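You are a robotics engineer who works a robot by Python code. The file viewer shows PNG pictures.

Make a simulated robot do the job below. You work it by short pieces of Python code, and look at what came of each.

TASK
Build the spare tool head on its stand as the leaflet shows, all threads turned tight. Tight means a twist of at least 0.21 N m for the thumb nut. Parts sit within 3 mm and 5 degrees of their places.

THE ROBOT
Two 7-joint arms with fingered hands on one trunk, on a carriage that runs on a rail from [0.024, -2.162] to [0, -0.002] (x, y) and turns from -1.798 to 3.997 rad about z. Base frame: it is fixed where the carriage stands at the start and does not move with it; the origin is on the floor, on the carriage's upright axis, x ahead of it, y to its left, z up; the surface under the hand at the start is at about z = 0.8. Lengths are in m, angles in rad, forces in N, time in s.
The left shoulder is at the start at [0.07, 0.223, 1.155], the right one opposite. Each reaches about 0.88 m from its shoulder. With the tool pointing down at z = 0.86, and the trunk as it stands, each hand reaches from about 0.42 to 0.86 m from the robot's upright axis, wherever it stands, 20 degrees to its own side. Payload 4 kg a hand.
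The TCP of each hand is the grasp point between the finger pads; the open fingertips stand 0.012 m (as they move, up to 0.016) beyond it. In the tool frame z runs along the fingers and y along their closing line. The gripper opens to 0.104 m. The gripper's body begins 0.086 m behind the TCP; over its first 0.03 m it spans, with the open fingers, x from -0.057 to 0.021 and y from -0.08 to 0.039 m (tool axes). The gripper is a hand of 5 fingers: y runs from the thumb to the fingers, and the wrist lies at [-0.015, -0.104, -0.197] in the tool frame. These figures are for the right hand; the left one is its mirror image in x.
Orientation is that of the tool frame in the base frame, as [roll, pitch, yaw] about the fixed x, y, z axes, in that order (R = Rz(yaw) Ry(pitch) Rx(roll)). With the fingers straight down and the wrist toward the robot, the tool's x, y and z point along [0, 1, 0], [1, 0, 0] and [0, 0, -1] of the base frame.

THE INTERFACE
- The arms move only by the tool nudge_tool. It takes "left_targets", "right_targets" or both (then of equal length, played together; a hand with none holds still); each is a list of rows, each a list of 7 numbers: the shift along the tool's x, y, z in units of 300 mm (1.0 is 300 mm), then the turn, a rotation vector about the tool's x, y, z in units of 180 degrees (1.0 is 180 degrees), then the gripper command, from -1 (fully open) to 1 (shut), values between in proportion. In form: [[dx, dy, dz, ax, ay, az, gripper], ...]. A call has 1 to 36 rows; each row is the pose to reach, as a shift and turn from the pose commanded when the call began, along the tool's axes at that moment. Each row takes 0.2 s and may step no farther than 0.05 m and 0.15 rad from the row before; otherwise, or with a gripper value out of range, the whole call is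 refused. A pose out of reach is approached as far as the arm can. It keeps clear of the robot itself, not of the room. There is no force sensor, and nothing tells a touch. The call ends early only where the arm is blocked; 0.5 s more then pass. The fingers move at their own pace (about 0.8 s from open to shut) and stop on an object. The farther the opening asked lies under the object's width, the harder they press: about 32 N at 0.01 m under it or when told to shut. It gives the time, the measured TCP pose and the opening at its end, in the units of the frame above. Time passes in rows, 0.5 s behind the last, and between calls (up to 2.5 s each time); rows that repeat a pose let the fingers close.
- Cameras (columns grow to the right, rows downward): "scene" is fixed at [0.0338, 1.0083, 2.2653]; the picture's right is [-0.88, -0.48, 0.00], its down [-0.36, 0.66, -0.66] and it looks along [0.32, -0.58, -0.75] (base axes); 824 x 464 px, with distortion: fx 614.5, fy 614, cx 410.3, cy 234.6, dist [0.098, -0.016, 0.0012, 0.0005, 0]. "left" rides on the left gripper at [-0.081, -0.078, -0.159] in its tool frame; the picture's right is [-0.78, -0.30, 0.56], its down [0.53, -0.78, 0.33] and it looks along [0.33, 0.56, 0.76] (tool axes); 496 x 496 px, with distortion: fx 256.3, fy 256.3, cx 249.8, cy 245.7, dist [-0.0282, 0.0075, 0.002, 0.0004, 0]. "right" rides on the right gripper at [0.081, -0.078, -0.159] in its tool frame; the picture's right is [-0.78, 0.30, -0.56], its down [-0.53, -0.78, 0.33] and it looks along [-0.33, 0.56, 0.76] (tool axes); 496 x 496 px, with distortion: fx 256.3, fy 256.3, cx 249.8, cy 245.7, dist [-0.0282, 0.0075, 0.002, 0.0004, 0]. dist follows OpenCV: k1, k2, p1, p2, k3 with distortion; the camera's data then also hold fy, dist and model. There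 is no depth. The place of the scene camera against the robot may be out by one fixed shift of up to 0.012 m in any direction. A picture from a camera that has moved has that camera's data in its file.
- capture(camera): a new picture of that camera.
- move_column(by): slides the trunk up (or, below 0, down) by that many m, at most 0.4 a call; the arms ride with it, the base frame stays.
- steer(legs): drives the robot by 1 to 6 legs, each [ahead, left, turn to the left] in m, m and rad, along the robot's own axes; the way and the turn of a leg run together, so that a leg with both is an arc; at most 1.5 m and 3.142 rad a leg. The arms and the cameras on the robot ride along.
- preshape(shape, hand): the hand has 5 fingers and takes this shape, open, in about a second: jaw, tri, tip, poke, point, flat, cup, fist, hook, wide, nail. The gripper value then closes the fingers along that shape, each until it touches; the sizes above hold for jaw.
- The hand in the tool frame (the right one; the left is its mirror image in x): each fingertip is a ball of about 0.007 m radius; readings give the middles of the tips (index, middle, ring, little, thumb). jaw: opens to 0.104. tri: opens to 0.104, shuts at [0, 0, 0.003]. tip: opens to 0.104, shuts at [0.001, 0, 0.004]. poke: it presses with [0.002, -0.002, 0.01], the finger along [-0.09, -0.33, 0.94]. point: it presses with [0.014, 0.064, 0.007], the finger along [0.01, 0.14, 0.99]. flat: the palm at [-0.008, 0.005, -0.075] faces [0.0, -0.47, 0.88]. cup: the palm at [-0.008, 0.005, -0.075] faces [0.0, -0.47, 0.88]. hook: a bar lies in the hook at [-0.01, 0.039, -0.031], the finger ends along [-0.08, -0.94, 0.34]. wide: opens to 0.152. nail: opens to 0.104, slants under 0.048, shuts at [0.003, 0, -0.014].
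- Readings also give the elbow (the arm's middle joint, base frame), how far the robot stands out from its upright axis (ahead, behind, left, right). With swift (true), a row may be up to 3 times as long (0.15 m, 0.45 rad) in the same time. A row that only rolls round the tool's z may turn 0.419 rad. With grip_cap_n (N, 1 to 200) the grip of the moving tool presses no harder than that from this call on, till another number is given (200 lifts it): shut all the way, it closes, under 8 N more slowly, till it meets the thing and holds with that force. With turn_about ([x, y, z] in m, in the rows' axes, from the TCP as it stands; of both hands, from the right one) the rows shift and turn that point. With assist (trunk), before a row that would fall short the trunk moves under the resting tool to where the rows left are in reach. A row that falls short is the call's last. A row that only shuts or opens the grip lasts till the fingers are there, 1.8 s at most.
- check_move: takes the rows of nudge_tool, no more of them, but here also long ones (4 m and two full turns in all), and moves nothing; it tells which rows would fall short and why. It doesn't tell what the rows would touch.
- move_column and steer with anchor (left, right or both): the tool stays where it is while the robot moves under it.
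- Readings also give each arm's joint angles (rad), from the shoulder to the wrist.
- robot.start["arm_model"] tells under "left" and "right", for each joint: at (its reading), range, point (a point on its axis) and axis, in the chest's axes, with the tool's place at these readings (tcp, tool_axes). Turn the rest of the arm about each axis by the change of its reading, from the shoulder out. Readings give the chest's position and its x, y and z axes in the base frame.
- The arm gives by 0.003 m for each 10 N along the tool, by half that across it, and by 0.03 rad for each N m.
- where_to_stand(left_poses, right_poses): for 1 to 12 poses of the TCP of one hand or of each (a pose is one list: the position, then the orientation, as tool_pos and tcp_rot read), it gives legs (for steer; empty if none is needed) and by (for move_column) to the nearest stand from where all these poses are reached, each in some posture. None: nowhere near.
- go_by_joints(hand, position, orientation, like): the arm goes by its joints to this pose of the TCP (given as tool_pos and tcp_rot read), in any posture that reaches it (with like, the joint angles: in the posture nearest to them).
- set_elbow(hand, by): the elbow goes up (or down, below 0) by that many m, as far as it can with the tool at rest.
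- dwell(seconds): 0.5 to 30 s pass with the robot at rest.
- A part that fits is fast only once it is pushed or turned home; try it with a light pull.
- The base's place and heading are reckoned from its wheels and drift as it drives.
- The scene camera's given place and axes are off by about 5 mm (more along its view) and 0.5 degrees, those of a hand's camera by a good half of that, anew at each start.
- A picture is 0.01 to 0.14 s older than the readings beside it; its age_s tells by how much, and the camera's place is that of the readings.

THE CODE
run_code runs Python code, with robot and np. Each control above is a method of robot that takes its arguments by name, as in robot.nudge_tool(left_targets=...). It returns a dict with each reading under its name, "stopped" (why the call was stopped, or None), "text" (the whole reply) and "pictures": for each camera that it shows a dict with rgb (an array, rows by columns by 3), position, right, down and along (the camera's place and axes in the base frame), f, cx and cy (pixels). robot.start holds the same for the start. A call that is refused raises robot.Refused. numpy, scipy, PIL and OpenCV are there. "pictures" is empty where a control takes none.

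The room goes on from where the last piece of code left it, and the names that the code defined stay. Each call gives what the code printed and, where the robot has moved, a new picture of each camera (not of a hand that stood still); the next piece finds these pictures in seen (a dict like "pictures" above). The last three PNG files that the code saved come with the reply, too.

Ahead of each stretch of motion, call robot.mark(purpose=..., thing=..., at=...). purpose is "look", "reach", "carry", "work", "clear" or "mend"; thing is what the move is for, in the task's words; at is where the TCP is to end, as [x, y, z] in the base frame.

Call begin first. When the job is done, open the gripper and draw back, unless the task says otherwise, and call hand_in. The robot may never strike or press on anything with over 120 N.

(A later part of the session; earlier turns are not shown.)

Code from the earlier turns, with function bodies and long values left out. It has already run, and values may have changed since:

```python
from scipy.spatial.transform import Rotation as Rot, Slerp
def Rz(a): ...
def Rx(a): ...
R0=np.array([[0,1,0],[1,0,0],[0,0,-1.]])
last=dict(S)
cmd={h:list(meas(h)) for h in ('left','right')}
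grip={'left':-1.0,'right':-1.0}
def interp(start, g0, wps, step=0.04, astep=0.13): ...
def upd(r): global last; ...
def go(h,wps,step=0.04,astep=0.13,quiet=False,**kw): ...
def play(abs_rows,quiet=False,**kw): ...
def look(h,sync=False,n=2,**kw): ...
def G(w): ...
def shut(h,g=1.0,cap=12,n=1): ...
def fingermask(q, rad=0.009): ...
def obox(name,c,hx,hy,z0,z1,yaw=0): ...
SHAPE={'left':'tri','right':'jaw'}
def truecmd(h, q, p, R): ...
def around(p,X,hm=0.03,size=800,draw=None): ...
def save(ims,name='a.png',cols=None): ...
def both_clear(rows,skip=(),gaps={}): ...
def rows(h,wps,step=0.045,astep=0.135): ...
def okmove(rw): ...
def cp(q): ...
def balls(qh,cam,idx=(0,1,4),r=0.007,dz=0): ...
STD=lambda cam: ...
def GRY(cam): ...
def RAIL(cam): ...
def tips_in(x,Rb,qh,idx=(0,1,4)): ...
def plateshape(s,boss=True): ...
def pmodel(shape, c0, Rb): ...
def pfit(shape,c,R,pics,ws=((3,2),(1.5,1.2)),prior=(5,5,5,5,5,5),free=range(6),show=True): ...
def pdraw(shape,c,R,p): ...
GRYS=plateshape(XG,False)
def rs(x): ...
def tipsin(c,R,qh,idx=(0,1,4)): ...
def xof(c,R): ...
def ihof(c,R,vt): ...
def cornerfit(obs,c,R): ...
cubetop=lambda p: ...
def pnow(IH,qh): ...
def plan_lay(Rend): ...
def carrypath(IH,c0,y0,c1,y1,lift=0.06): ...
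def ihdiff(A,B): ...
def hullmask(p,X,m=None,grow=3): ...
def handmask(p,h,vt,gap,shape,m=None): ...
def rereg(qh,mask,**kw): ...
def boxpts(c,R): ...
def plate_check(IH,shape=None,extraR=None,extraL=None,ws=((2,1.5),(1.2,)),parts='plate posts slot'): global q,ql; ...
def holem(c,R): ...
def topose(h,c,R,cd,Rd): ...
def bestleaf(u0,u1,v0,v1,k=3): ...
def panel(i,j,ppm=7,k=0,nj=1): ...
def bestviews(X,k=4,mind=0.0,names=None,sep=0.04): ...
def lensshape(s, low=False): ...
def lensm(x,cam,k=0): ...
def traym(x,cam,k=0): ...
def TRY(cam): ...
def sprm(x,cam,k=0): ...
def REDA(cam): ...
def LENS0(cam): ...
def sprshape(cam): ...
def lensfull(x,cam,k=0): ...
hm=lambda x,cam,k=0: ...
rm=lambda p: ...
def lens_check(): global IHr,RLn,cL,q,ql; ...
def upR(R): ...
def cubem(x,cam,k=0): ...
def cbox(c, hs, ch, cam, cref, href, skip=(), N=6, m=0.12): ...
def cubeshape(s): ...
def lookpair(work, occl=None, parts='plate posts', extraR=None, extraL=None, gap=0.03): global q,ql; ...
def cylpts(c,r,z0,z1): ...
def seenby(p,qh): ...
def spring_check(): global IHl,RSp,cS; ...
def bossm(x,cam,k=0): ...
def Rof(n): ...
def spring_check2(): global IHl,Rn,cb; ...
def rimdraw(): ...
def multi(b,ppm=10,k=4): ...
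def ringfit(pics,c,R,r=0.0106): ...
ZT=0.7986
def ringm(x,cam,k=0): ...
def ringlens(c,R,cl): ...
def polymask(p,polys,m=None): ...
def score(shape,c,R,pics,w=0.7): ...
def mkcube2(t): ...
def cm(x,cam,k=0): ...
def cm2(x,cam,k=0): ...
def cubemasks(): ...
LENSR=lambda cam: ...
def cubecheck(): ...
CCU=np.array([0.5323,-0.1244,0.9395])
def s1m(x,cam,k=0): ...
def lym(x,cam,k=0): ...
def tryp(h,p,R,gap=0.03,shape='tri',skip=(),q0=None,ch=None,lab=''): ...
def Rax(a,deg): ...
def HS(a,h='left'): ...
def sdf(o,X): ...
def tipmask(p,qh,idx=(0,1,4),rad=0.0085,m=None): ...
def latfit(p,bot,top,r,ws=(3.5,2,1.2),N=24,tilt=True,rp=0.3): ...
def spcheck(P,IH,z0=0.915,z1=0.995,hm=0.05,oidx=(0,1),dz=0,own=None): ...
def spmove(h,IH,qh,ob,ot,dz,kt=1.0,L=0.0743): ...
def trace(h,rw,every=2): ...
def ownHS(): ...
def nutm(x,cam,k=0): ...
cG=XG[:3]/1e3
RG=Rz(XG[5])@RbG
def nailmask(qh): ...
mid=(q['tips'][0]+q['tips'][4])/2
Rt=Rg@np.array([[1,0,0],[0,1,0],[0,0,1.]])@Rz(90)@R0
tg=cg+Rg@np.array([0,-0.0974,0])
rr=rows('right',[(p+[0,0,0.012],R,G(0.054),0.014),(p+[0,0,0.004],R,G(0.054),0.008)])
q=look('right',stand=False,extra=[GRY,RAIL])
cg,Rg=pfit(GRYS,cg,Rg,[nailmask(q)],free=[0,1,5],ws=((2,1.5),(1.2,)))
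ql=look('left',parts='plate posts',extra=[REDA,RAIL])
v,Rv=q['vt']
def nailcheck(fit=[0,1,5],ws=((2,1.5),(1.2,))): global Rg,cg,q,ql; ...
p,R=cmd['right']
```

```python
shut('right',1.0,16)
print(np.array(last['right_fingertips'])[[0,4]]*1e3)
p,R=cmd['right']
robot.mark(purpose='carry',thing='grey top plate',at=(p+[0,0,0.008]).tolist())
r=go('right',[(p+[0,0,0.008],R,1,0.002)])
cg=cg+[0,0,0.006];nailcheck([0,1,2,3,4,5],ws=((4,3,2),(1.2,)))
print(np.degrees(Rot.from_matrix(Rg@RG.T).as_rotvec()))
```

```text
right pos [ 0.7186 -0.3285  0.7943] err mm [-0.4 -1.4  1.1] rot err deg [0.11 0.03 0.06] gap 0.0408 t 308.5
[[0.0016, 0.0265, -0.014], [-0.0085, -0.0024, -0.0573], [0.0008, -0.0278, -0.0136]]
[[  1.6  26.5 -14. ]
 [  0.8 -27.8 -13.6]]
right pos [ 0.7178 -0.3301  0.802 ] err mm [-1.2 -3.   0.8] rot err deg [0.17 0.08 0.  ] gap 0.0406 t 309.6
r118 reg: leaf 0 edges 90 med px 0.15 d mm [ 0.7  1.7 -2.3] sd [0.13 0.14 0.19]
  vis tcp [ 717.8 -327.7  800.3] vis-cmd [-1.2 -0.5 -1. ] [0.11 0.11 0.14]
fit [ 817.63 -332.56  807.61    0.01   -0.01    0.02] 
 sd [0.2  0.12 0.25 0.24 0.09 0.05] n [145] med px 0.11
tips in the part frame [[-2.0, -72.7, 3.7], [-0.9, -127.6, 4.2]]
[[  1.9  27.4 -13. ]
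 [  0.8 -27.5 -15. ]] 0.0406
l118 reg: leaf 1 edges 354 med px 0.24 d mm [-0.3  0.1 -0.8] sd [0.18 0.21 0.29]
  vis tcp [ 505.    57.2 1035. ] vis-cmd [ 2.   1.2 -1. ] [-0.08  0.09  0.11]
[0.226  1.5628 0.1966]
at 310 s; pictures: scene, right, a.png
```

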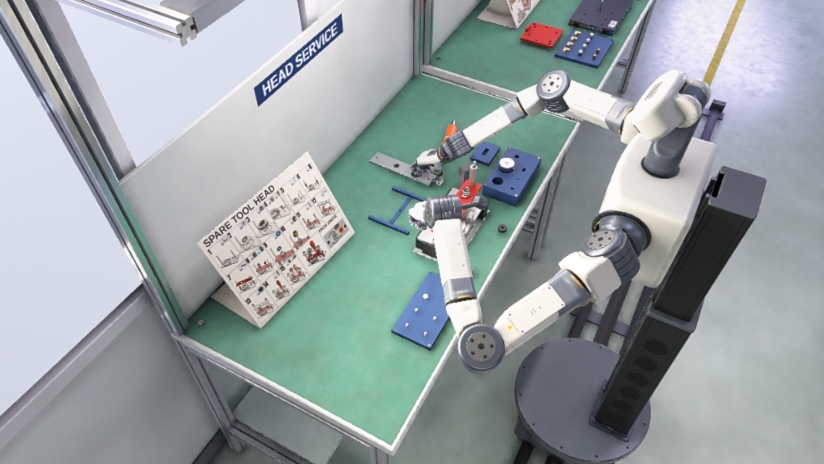

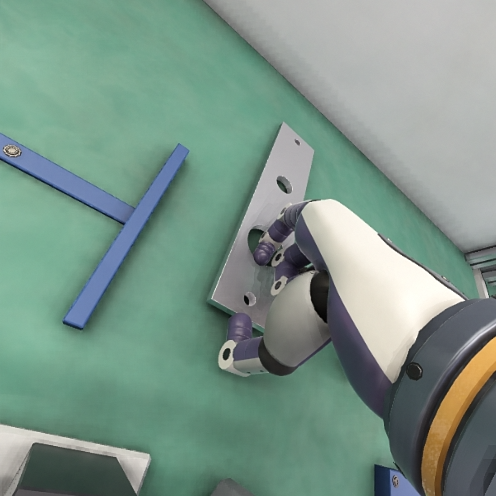

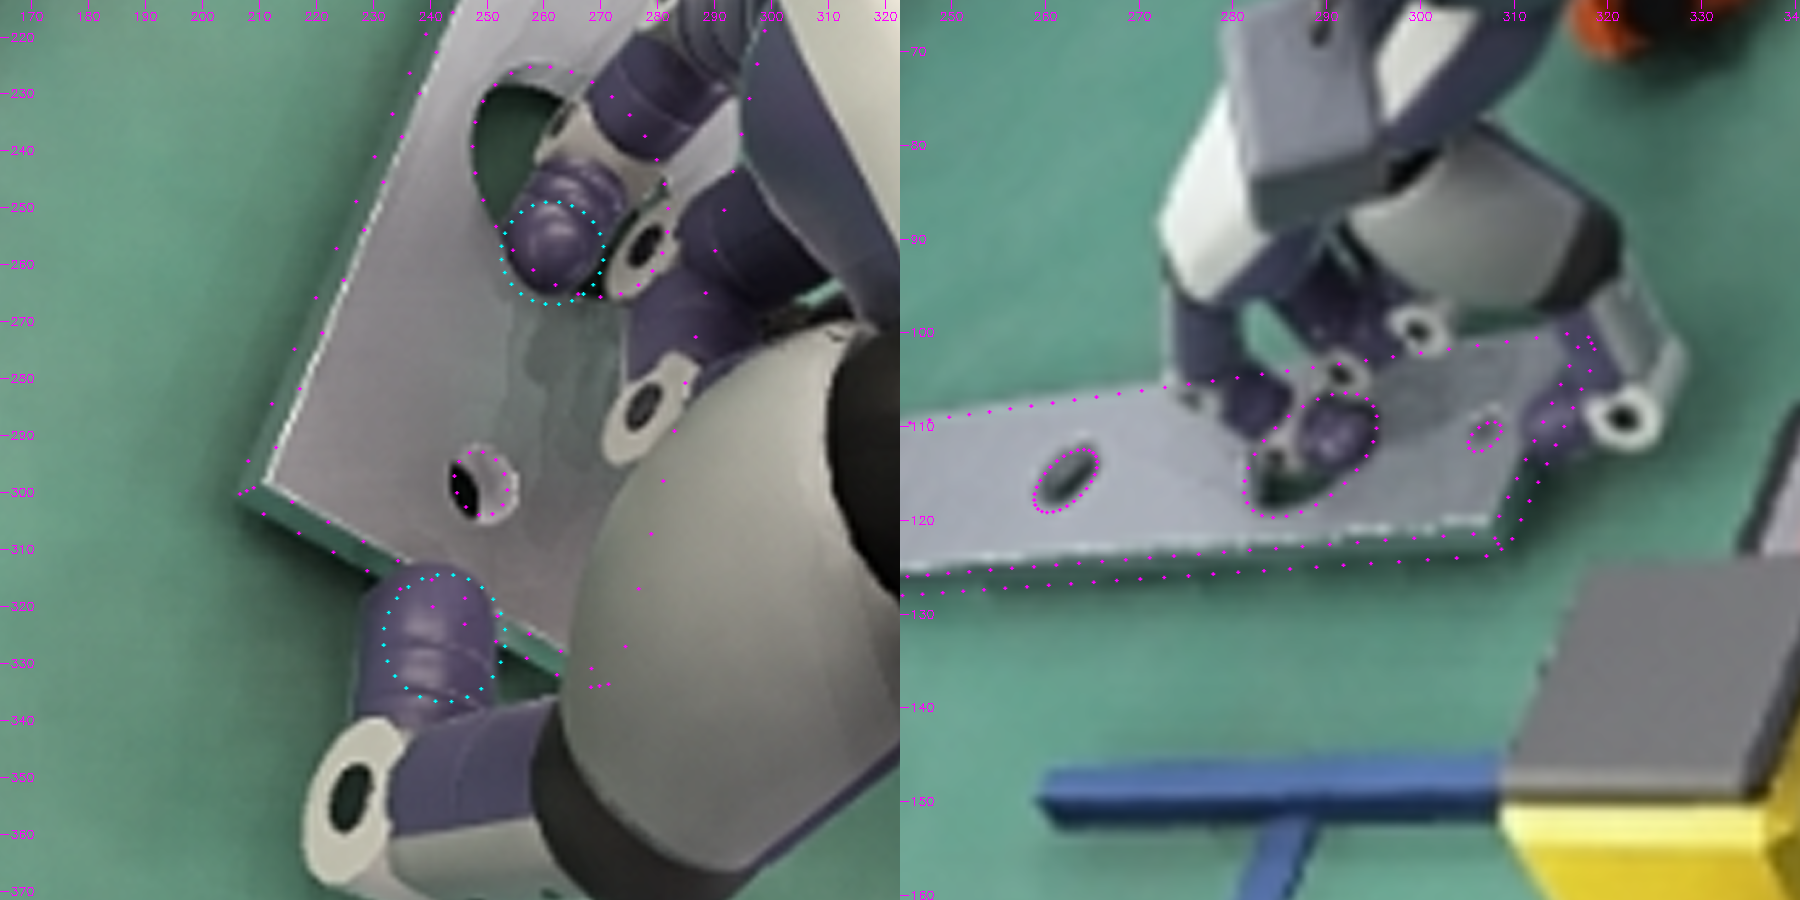

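```python
p,R=cmd['right'];dR=Rax(RG[:,0],3.0);print(dR@RG[:,1])
r=go('right',[(p+[0,0,0.003],dR@R,1,0.001)])
def platefit(ws=((4,3,2),(1.2,))):
    global q,ql,cg,Rg
    q=look('right',stand=False,extra=[RAIL]);ql=look('left',parts='plate posts',extra=[REDA,RAIL])
    b=cp(ql);b['mask']=hullmask(ql,cylpts(CCU,0.027,0.9,0.982),handmask(ql,'right',q['vt'],0.05,'tip'))
    cg,Rg=pfit(GRYS,cg,Rg,[nailmask(q),b],ws=ws);tipsin(cg,Rg,q,(0,4));print((q['tips'][[0,4]]*1e3).tolist(),last['right_finger_gap']);v,Rv=q['vt']
    print('underside over table: near %.1f far %.1f'%tuple(((cg+Rg@[0,s*0.1205,-0.00715])[2]-ZT)*1e3 for s in(-1,1)),'roll',np.degrees(Rg[2,0]).round(2),'in-hand pitch',np.degrees(Rg[:,1]@Rv[:,2]).round(2))
    save([around(q,cg-Rg[:,1]*0.03,0.11,900,draw=[(balls(q,q['position'],(0,4)),(0,255,255)),pdraw(GRYS,cg,Rg,q)]),around(ql,cg,0.14,900,draw=[pdraw(GRYS,cg,Rg,ql)])],'a.png')
cg=cg+[0,0,0.004];platefit()
```

```text
[ 0.9973 -0.051   0.0523]
right pos [ 0.7189 -0.3285  0.8049] err mm [-0.1 -1.4  0.7] rot err deg [-0.01 -0.12 -0.06] gap 0.0406 t 310.7
r119 reg: leaf 0 edges 69 med px 0.14 d mm [ 0.7 -0.  -2.4] sd [0.13 0.14 0.19]
  vis tcp [ 718.9 -327.4  803. ] vis-cmd [-0.1 -0.2 -1.3] [ 0.07  0.12 -0.07]
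l119 reg: leaf 1 edges 356 med px 0.23 d mm [-0.3  0.  -0.9] sd [0.19 0.21 0.29]
  vis tcp [ 505.1   57.1 1034.9] vis-cmd [ 2.1  1.1 -1.1] [-0.07  0.09  0.13]
fit [ 817.27 -331.95  809.92    0.06   -0.01    0.01] 
 sd [0.14 0.09 0.16 0.2  0.06 0.04] n [148, 163] med px 0.18
tips in the part frame [[-1.0, -72.0, 4.3], [0.4, -127.3, 0.9]]
[[1.9, 27.400000000000002, -13.0], [0.7, -27.900000000000002, -15.0]] 0.0406
underside over table: near 9.6 far -1.2 roll -0.55 in-hand pitch 5.61
at 311 s; pictures: scene, right, a.png
```

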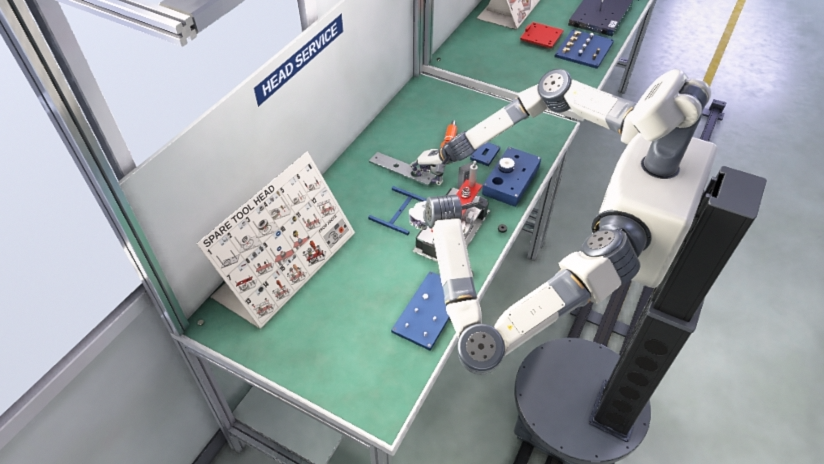

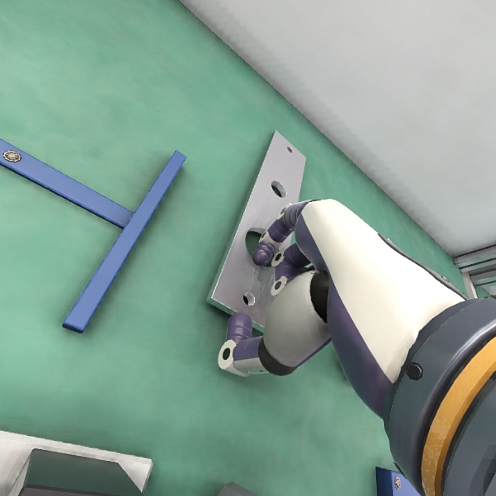

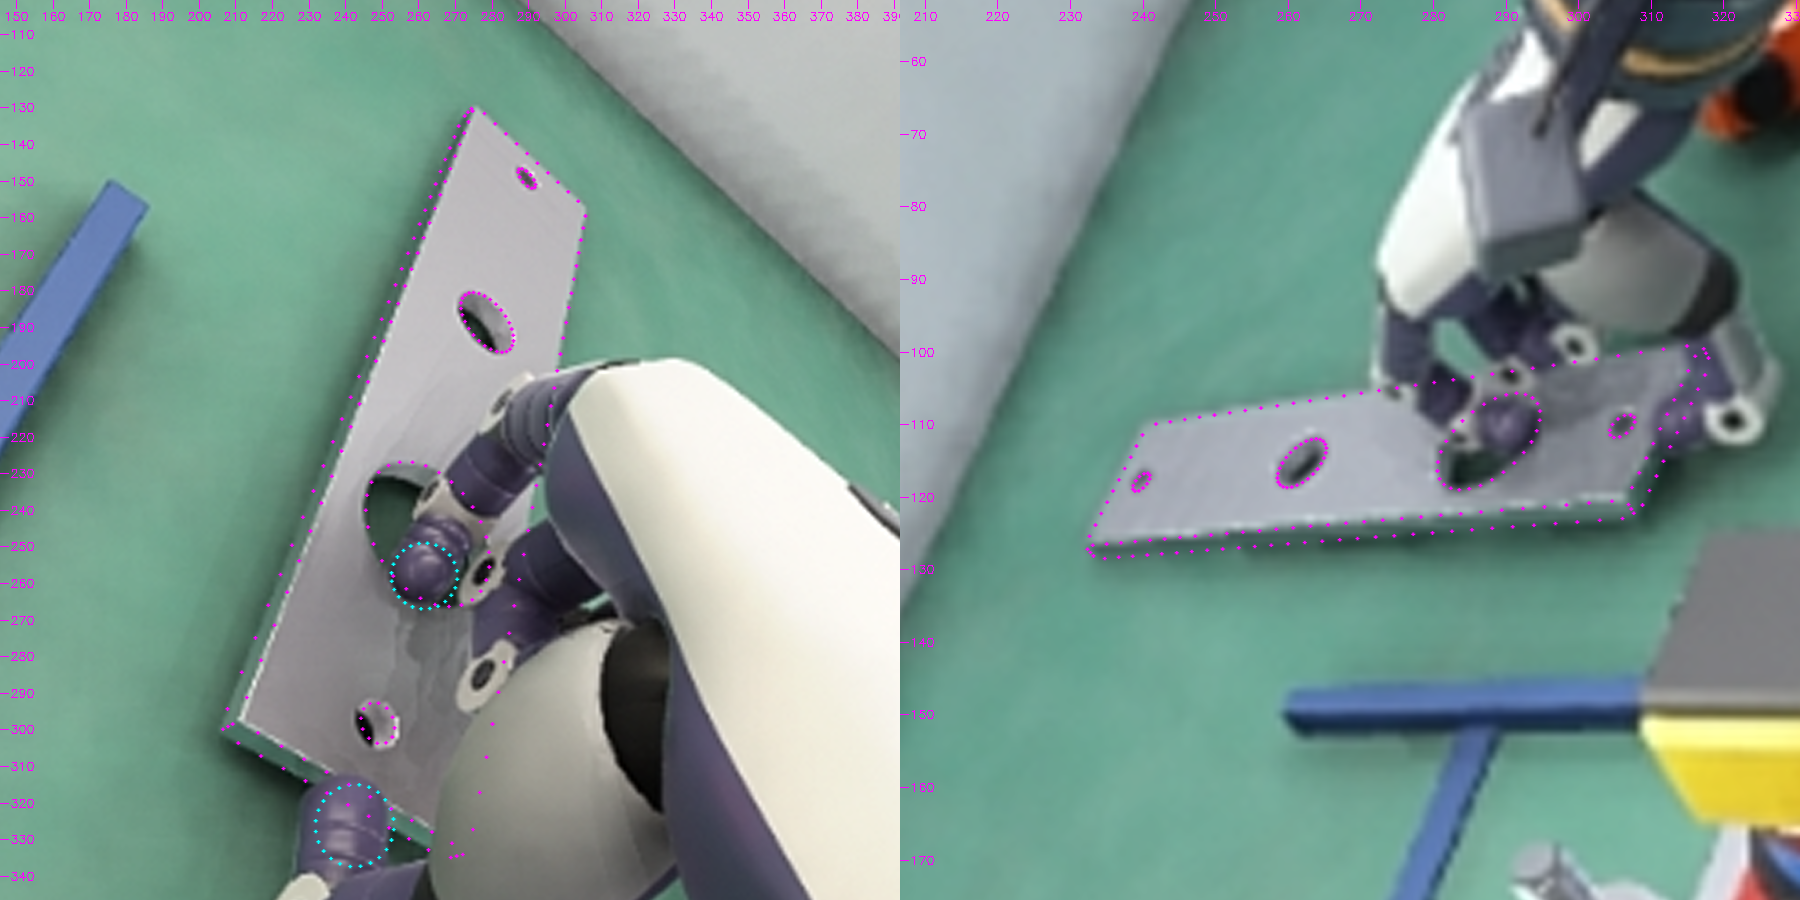

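```python
p,R=cmd['right'];Rl=dR.T@R;u=-RG[:,1]
pa=p-[0,0,0.007];pb=pa+u*0.025;pc=pb-[0,0,0.0025]
rr=rows('right',[(pa,Rl,1,0.003),(pb,Rl,1,0.007),(pc,Rl,1,0.002)])
both_clear({'right':rr},gaps={'right':0.05},skip=('table','grey'))
robot.mark(purpose='mend',thing='grey top plate',at=pc.tolist())
r=play({'right':rr})
cg=cG+u*0.025;Rg=RG.copy();platefit()
```

```text
rows {'right': 9} [(8.0, 'right', 'battery', 'cuff', 8), (8.1, 'right', 'ctrl', 'cuff', 8), (17.1, 'right', 'silR', 'wrist', 7), (24.2, 'right', 'postR', 'wrist', 6)] {'right': np.float64(0.0001)} {'right': [1.5, 0.4, -2.1, 1.2, 0.9, -0.6, 1.4]}
right pos [ 0.6943 -0.3285  0.7959] err mm [ 0.3 -2.6  1.2] rot err deg [-0.3  -0.12  0.06] gap 0.038 t 312.6
r120 reg: leaf 0 edges 69 med px 0.18 d mm [ 0.9  1.3 -0.8] sd [0.11 0.14 0.22]
  vis tcp [ 694.3 -327.8  796.5] vis-cmd [ 0.2 -1.9  1.8] [-0.26 -0.09 -0.06]
l120 reg: leaf 1 edges 355 med px 0.23 d mm [-0.1  0.1 -0.9] sd [0.18 0.2  0.29]
  vis tcp [ 504.7   57.3 1035. ] vis-cmd [ 1.7  1.3 -1. ] [-0.08  0.07  0.11]
fit [ 792.8  -332.35  805.2    -0.01    0.02    0.01] 
 sd [0.15 0.09 0.16 0.2  0.06 0.04] n [158, 151] med px 0.15
tips in the part frame [[-1.0, -71.3, 4.1], [0.4, -126.6, 5.6]]
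[[1.9, 27.400000000000002, -13.0], [0.7, -27.900000000000002, -15.0]] 0.038
underside over table: near 0.0 far -1.1 roll -0.61 in-hand pitch 0.55
at 313 s; pictures: scene, right, a.png
```

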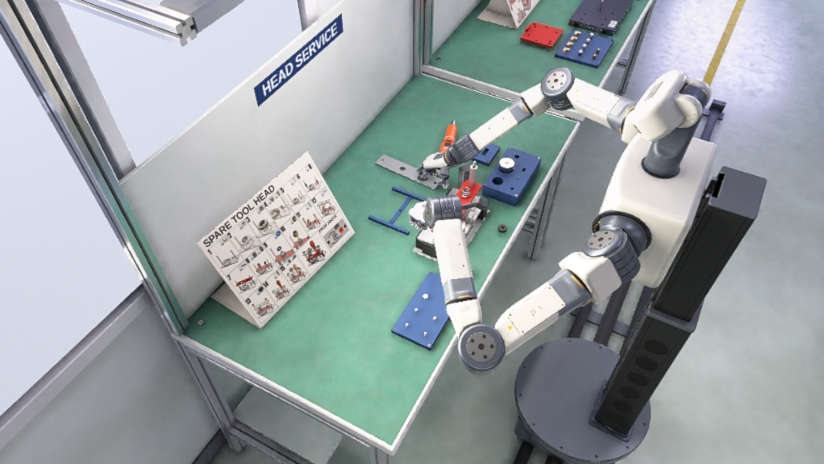

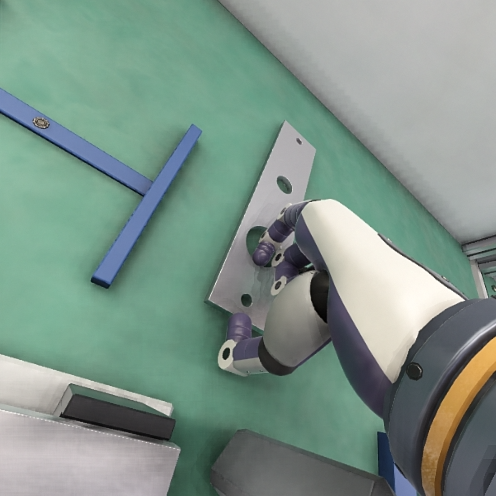

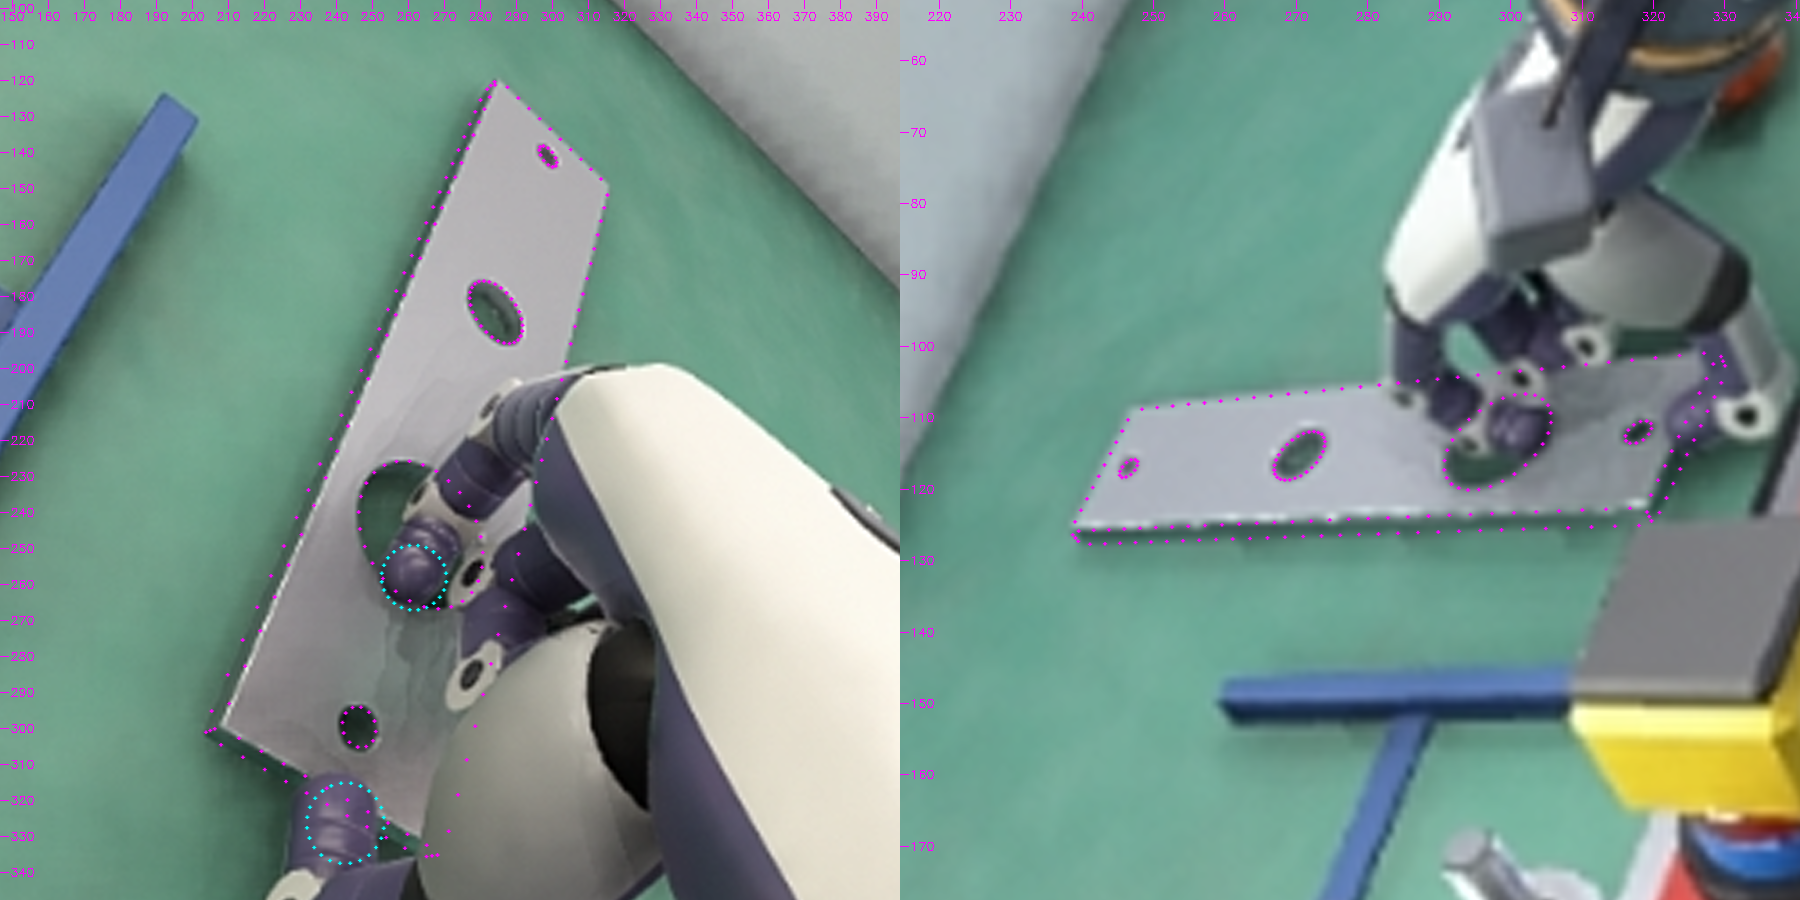

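```python
cg=np.r_[cg[:2],0.8058];Rg=upR(Rg);obox('grey',cg,0.1205,0.0271,0.799,0.8058,np.degrees(np.arctan2(Rg[1,1],Rg[0,1])))
p,R=cmd['right'];Rt=Rg@Rz(90)@R0
tg=cg+Rg@np.array([0,-0.0124,0]);tg[2]=0.836
rr=[(p+[0,0,0.004],R,G(0.053))]+interp((p+[0,0,0.004],R),G(0.053),[(p+[0.001,0,0.024],R,G(0.053),0.012),(tg+[0,0.001,0],Rt,G(0.06),0.035)])
both_clear({'right':rr},skip=('table','grey'))
if okmove({'right':rr}):
    robot.mark(purpose='reach',thing='grey top plate',at=tg.tolist())
    r=play({'right':rr})
    r=upd(robot.preshape(shape='tip',hand='right'));SHAPE['right']='tip';grip['right']=-1
    q=look('right',stand=False,extra=[RAIL]);print(last['right_joint angles'],last['chest position'])
    cg,Rg=pfit(GRYS,cg,Rg,[fingermask(cp(q))],free=[0,1,5],ws=((3,2),(1.2,)));tipsin(cg,Rg,q,(0,4))
    save([around(q,cg,0.11,900,draw=[(balls(q,q['position'],(0,4)),(0,255,255)),pdraw(GRYS,cg,Rg,q)])],'a.png')
```

```text
rows {'right': 6} [(8.9, 'right', 'battery', 'cuff', 0), (9.2, 'right', 'ctrl', 'cuff', 0), (17.1, 'right', 'silR', 'wrist', 0), (24.2, 'right', 'postR', 'wrist', 0), (77.9, 'right', 'railR', 'thumb', 5)] {'right': 0} {'right': [1.4, 0.3, -2.0, 0.7, 1.4, -0.6, 0.8]}
every row is in reach
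right pos [ 0.7803 -0.3319  0.8375] err mm [-0.1 -1.2  1.5] rot err deg [-0.11  0.15 -0.07] gap 0.0601 t 314.3
r121 reg: leaf 0 edges 49 med px 0.17 d mm [-0.3  1.1  0.2] sd [0.5  0.18 0.93]
  vis tcp [ 779.2 -330.7  839.3] vis-cmd [-1.2 -0.   3.3] [-0.18  0.09 -0.06]
[1.452, 0.269, -2.072, 0.75, 1.367, -0.614, 0.86] [0.0003, -0.153, 1.2156]
fit [ 792.26 -331.87  805.8     0.      0.      0.02] 
 sd [0.04 0.04 0.   0.   0.   0.03] n [169] med px 0.2
tips in the part frame [[-0.4, 43.5, 30.7], [-0.6, -72.3, 31.0]]
at 315 s; pictures: scene, right, a.png
```

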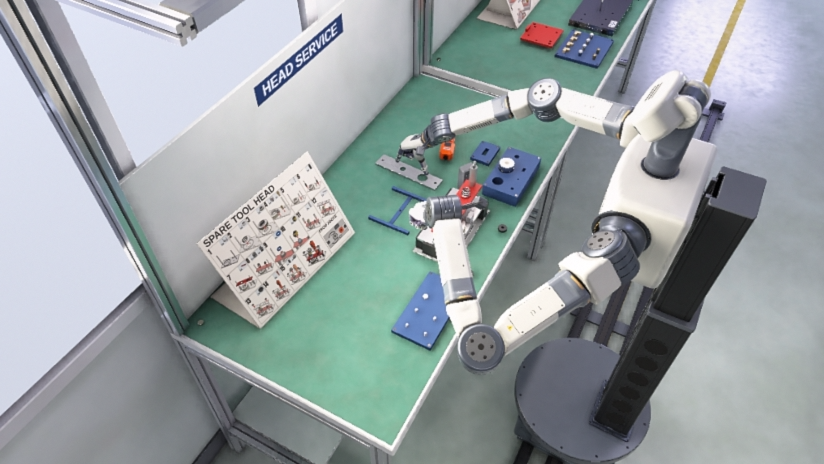

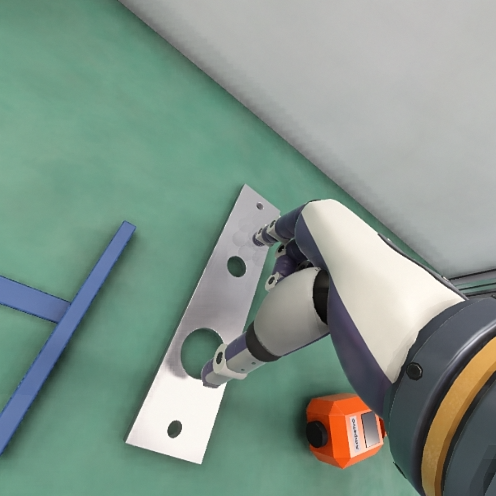

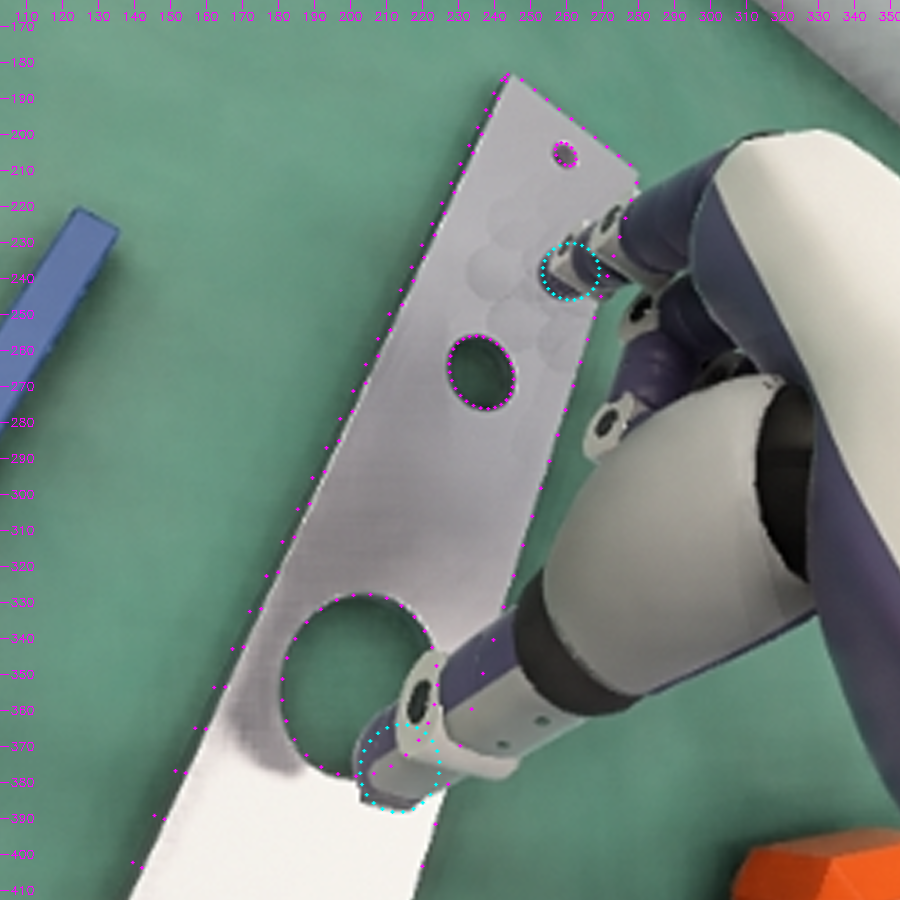

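```python
def gfit(free=range(6),ws=((3,2),(1.5,1.2)),hm=0.065,idx=(0,4)):
    global q,cg,Rg
    q=look('right',stand=False,extra=[RAIL])
    cg,Rg=pfit(GRYS,cg,Rg,[fingermask(cp(q))],free=free,ws=ws,prior=(4,4,2,0.7,0.7,2));tipsin(cg,Rg,q,idx);print((q['tips'][list(idx)]*1e3).round(1).tolist(),last['right_finger_gap'],'tilt',np.degrees(Rg[2,:2]).round(2))
    save([around(q,cg-Rg[:,1]*0.012,hm,1000,draw=[(balls(q,q['position'],idx),(0,255,255)),pdraw(GRYS,cg,Rg,q)])],'a.png')
v,Rv=q['vt'];p,R=cmd['right']
tg=cg+Rg@np.array([0,-0.0126,0.0125+0.0035]);p1=p+(tg-v)+[0,0,0.001];R1=R@Rx(-0.8)
r=go('right',[(p+(p1-p)*0.5,R1,G(0.072),0.02),(p1,R1,G(0.058),0.02)],quiet=True)
gfit()
```

```text
r122 reg: leaf 0 edges 47 med px 0.15 d mm [ 0.4  2.  -0.2] sd [0.59 0.16 1.  ]
  vis tcp [ 778.2 -331.9  820.9] vis-cmd [-2.7 -0.7  1.4] [ 0.09  0.35 -0.34]
fit [ 790.98 -332.84  803.99    0.01   -0.04    0.02] 
 sd [0.05 0.06 0.12 0.21 0.08 0.04] n [159] med px 0.16
tips in the part frame [[0.4, 24.1, 13.4], [0.0, -50.9, 14.9]]
[[-0.3, 36.8, 3.6], [-0.4, -38.2, 2.1]] 0.0601 tilt [0.35 0.45]
at 316 s; pictures: scene, right, a.png
```

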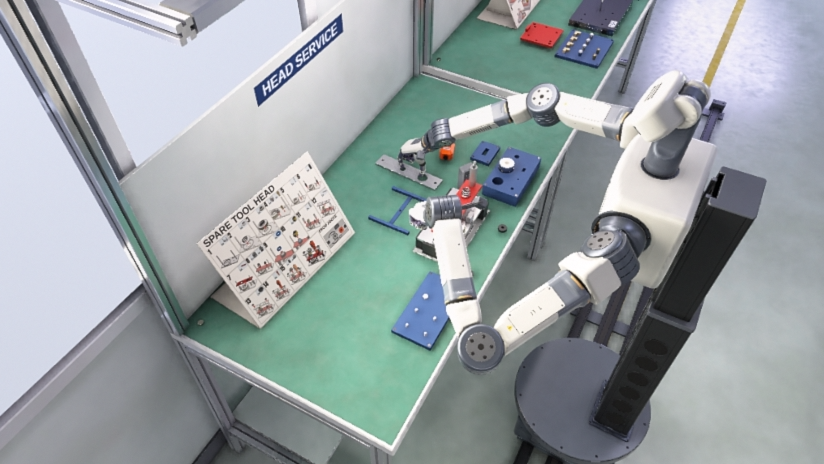

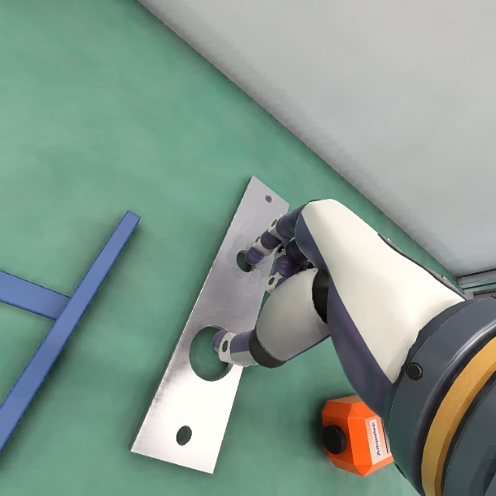

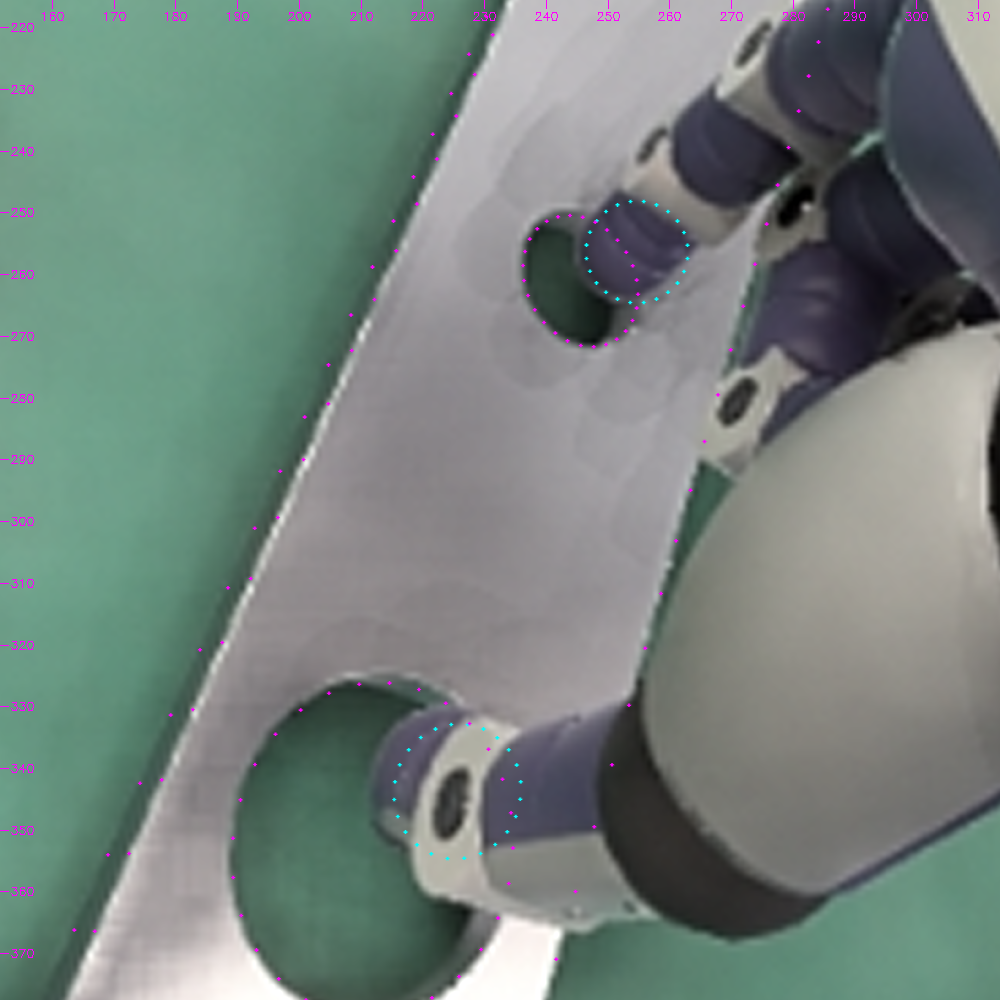

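```python
p,R=cmd['right'];R1=R@Rx(-0.4)
r=go('right',[(p+Rg@[-0.0003,0.0002,0]-[0,0,0.008],R1,G(0.058),0.004),(p+Rg@[-0.0003,0.0002,0]-[0,0,0.013],R1,G(0.058),0.0025)])
gfit()
```

```text
right pos [ 0.7792 -0.333   0.8119] err mm [-1.9 -2.1  5.4] rot err deg [-0.11  0.08 -0.13] gap 0.0578 t 317.3
r123 reg: leaf 0 edges 47 med px 0.27 d mm [-1.2  2.6  0.9] sd [0.55 0.15 0.89]
  vis tcp [ 779.2 -330.9  812.9] vis-cmd [-2.  -0.   6.4] [-0.04  0.18 -0.18]
fit [ 790.7  -332.55  804.73   -0.01   -0.05    0.03] 
 sd [0.05 0.06 0.11 0.21 0.07 0.04] n [153] med px 0.17
tips in the part frame [[-0.5, 25.3, 5.1], [-0.3, -48.9, 5.4]]
[[-0.3, 36.8, 3.6], [-1.0, -37.4, 2.5]] 0.0578 tilt [0.48 0.42]
at 317 s; pictures: scene, right, a.png
```

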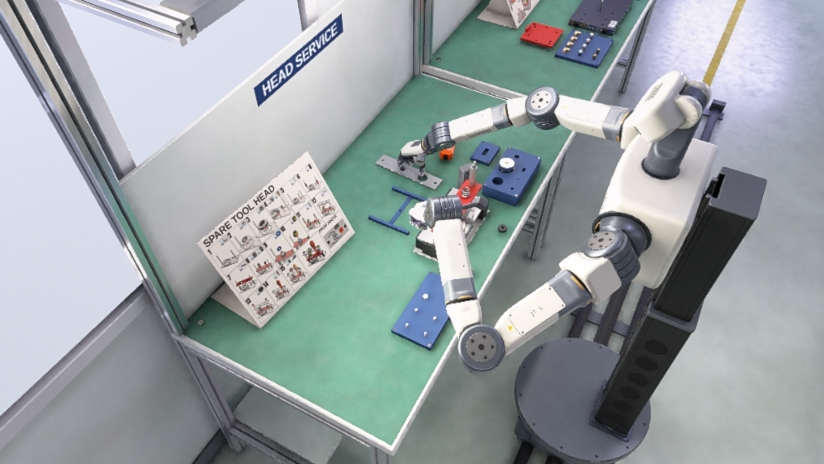

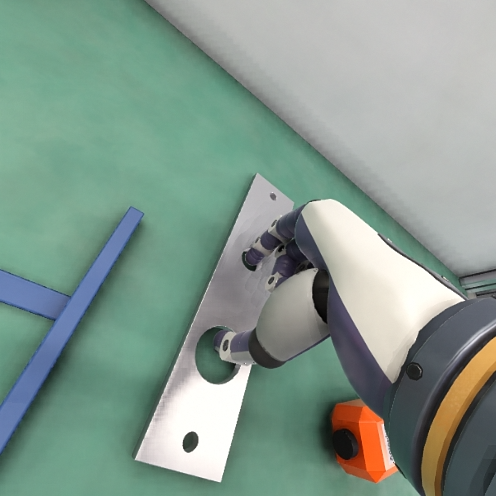

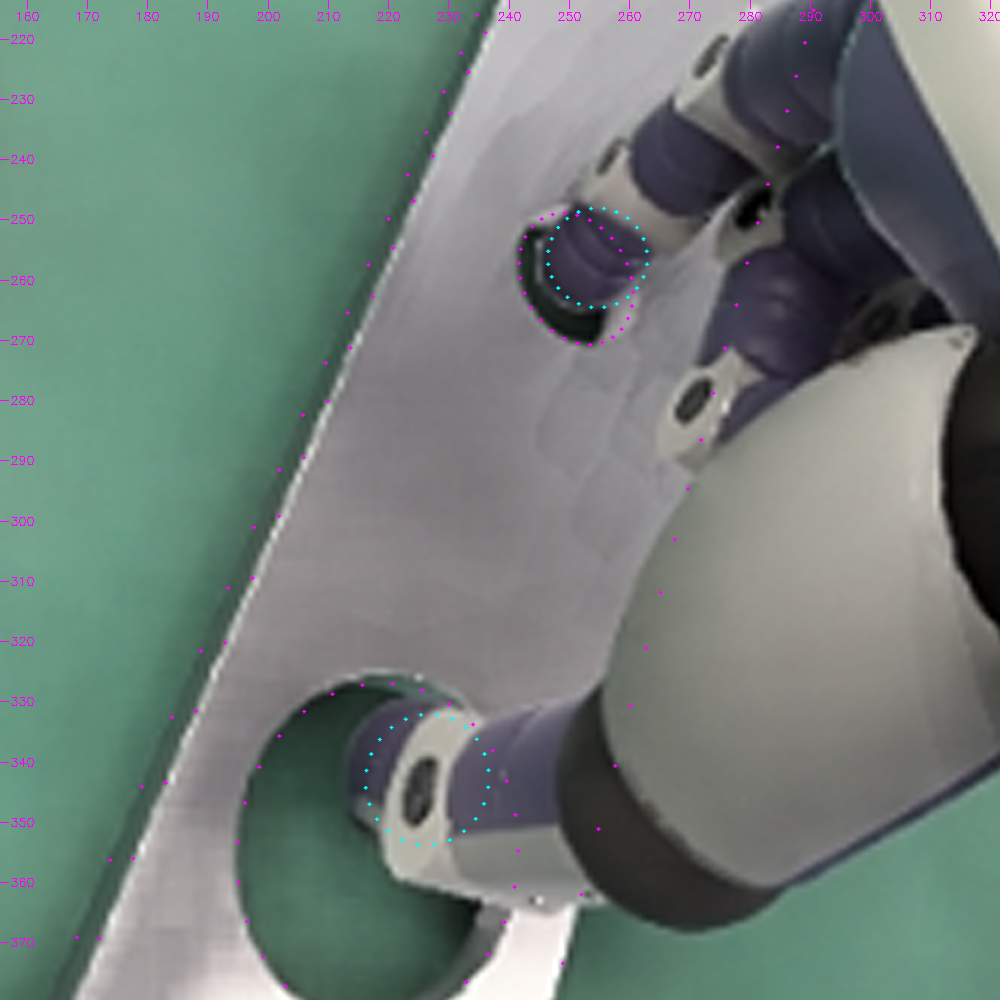

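```python
p,R=cmd['right'];d=Rg@np.array([0.0003,-0.0022,0])
r=play({'right':[(p+[0,0,0.003],R,G(0.058)),(p+d+[0,0,0.003],R,G(0.0545)),(p+d+[0,0,0.0015],R,G(0.0545)),(p+d,R,G(0.0545))]})
gfit()
```

```text
right pos [ 0.7774 -0.3332  0.8124] err mm [-1.5 -2.1  5.9] rot err deg [-0.11  0.08 -0.13] gap 0.0537 t 318.6
r124 reg: leaf 0 edges 47 med px 0.27 d mm [-0.5  2.1  0.1] sd [0.56 0.16 0.87]
  vis tcp [ 777.1 -331.7  812.7] vis-cmd [-1.8 -0.7  6.2] [ 0.05  0.19 -0.19]
fit [ 789.77 -332.46  804.73   -0.06   -0.08    0.03] 
 sd [0.05 0.06 0.11 0.21 0.07 0.04] n [146] med px 0.16
tips in the part frame [[0.3, 22.5, 3.7], [-0.8, -46.5, 4.7]]
[[-0.1, 35.1, 4.6], [0.5, -33.9, 3.1]] 0.0537 tilt [0.65 0.55]
at 319 s; pictures: scene, right, a.png
```

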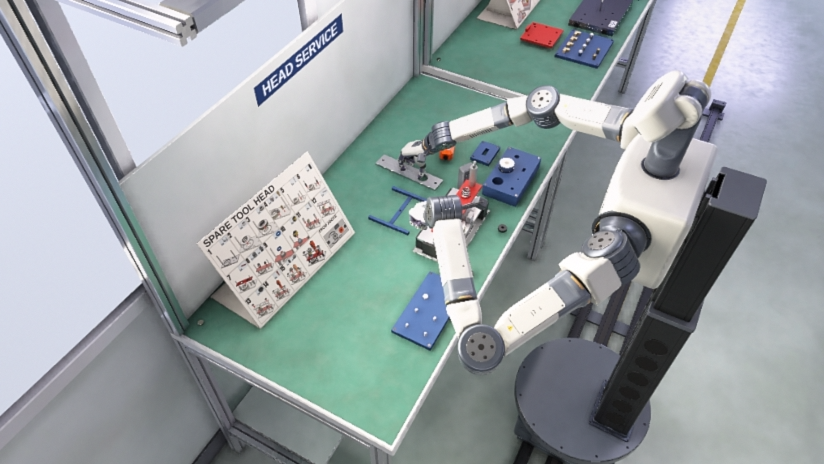

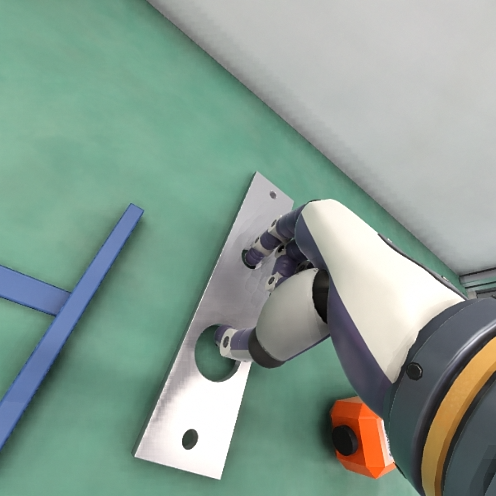

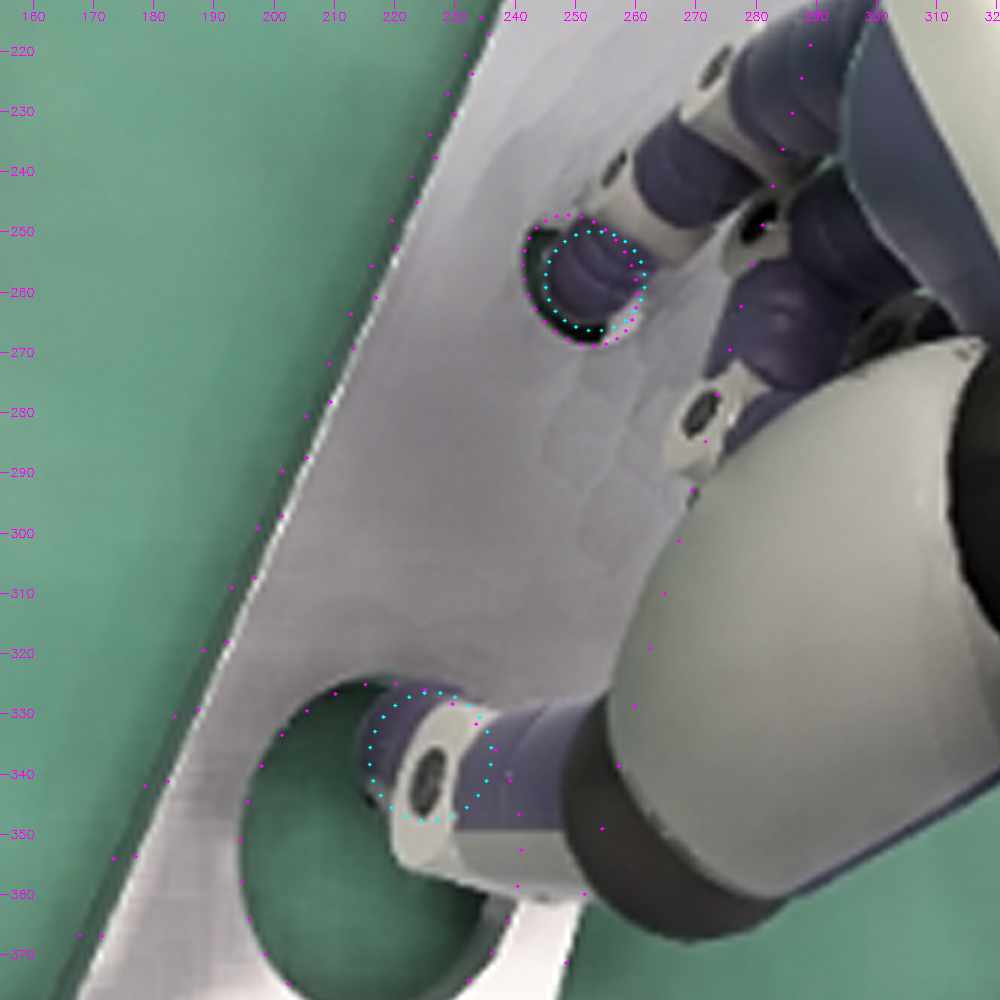

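```python
p,R=cmd['right'];p=p+[0,0,0.0022]
play({'right':[(p,R,G(0.0545))]},quiet=True)
shut('right',1.0,18)
gfit()
```

```text
right pos [ 0.7775 -0.3321  0.8126] err mm [-1.4 -1.   3.9] rot err deg [ 0.08  0.36 -0.07] gap 0.0508 t 320.0
[[-0.0007, 0.0317, 0.0042], [-0.0084, -0.0038, -0.0468], [0.0007, -0.0344, 0.0034]]
r125 reg: leaf 0 edges 48 med px 0.22 d mm [-1.1  1.2 -0.4] sd [0.54 0.15 0.84]
  vis tcp [ 776.3 -330.6  812.9] vis-cmd [-2.6  0.5  4.2] [ 0.09  0.38 -0.08]
fit [ 788.84 -332.42  804.19    0.03   -0.05    0.03] 
 sd [0.05 0.07 0.14 0.22 0.08 0.04] n [139] med px 0.2
tips in the part frame [[-0.2, 19.2, 4.8], [-2.1, -46.9, 5.4]]
[[-0.7, 31.7, 4.2], [0.7, -34.4, 3.4]] 0.0508 tilt [0.69 0.64]
at 320 s; pictures: scene, right, a.png
```

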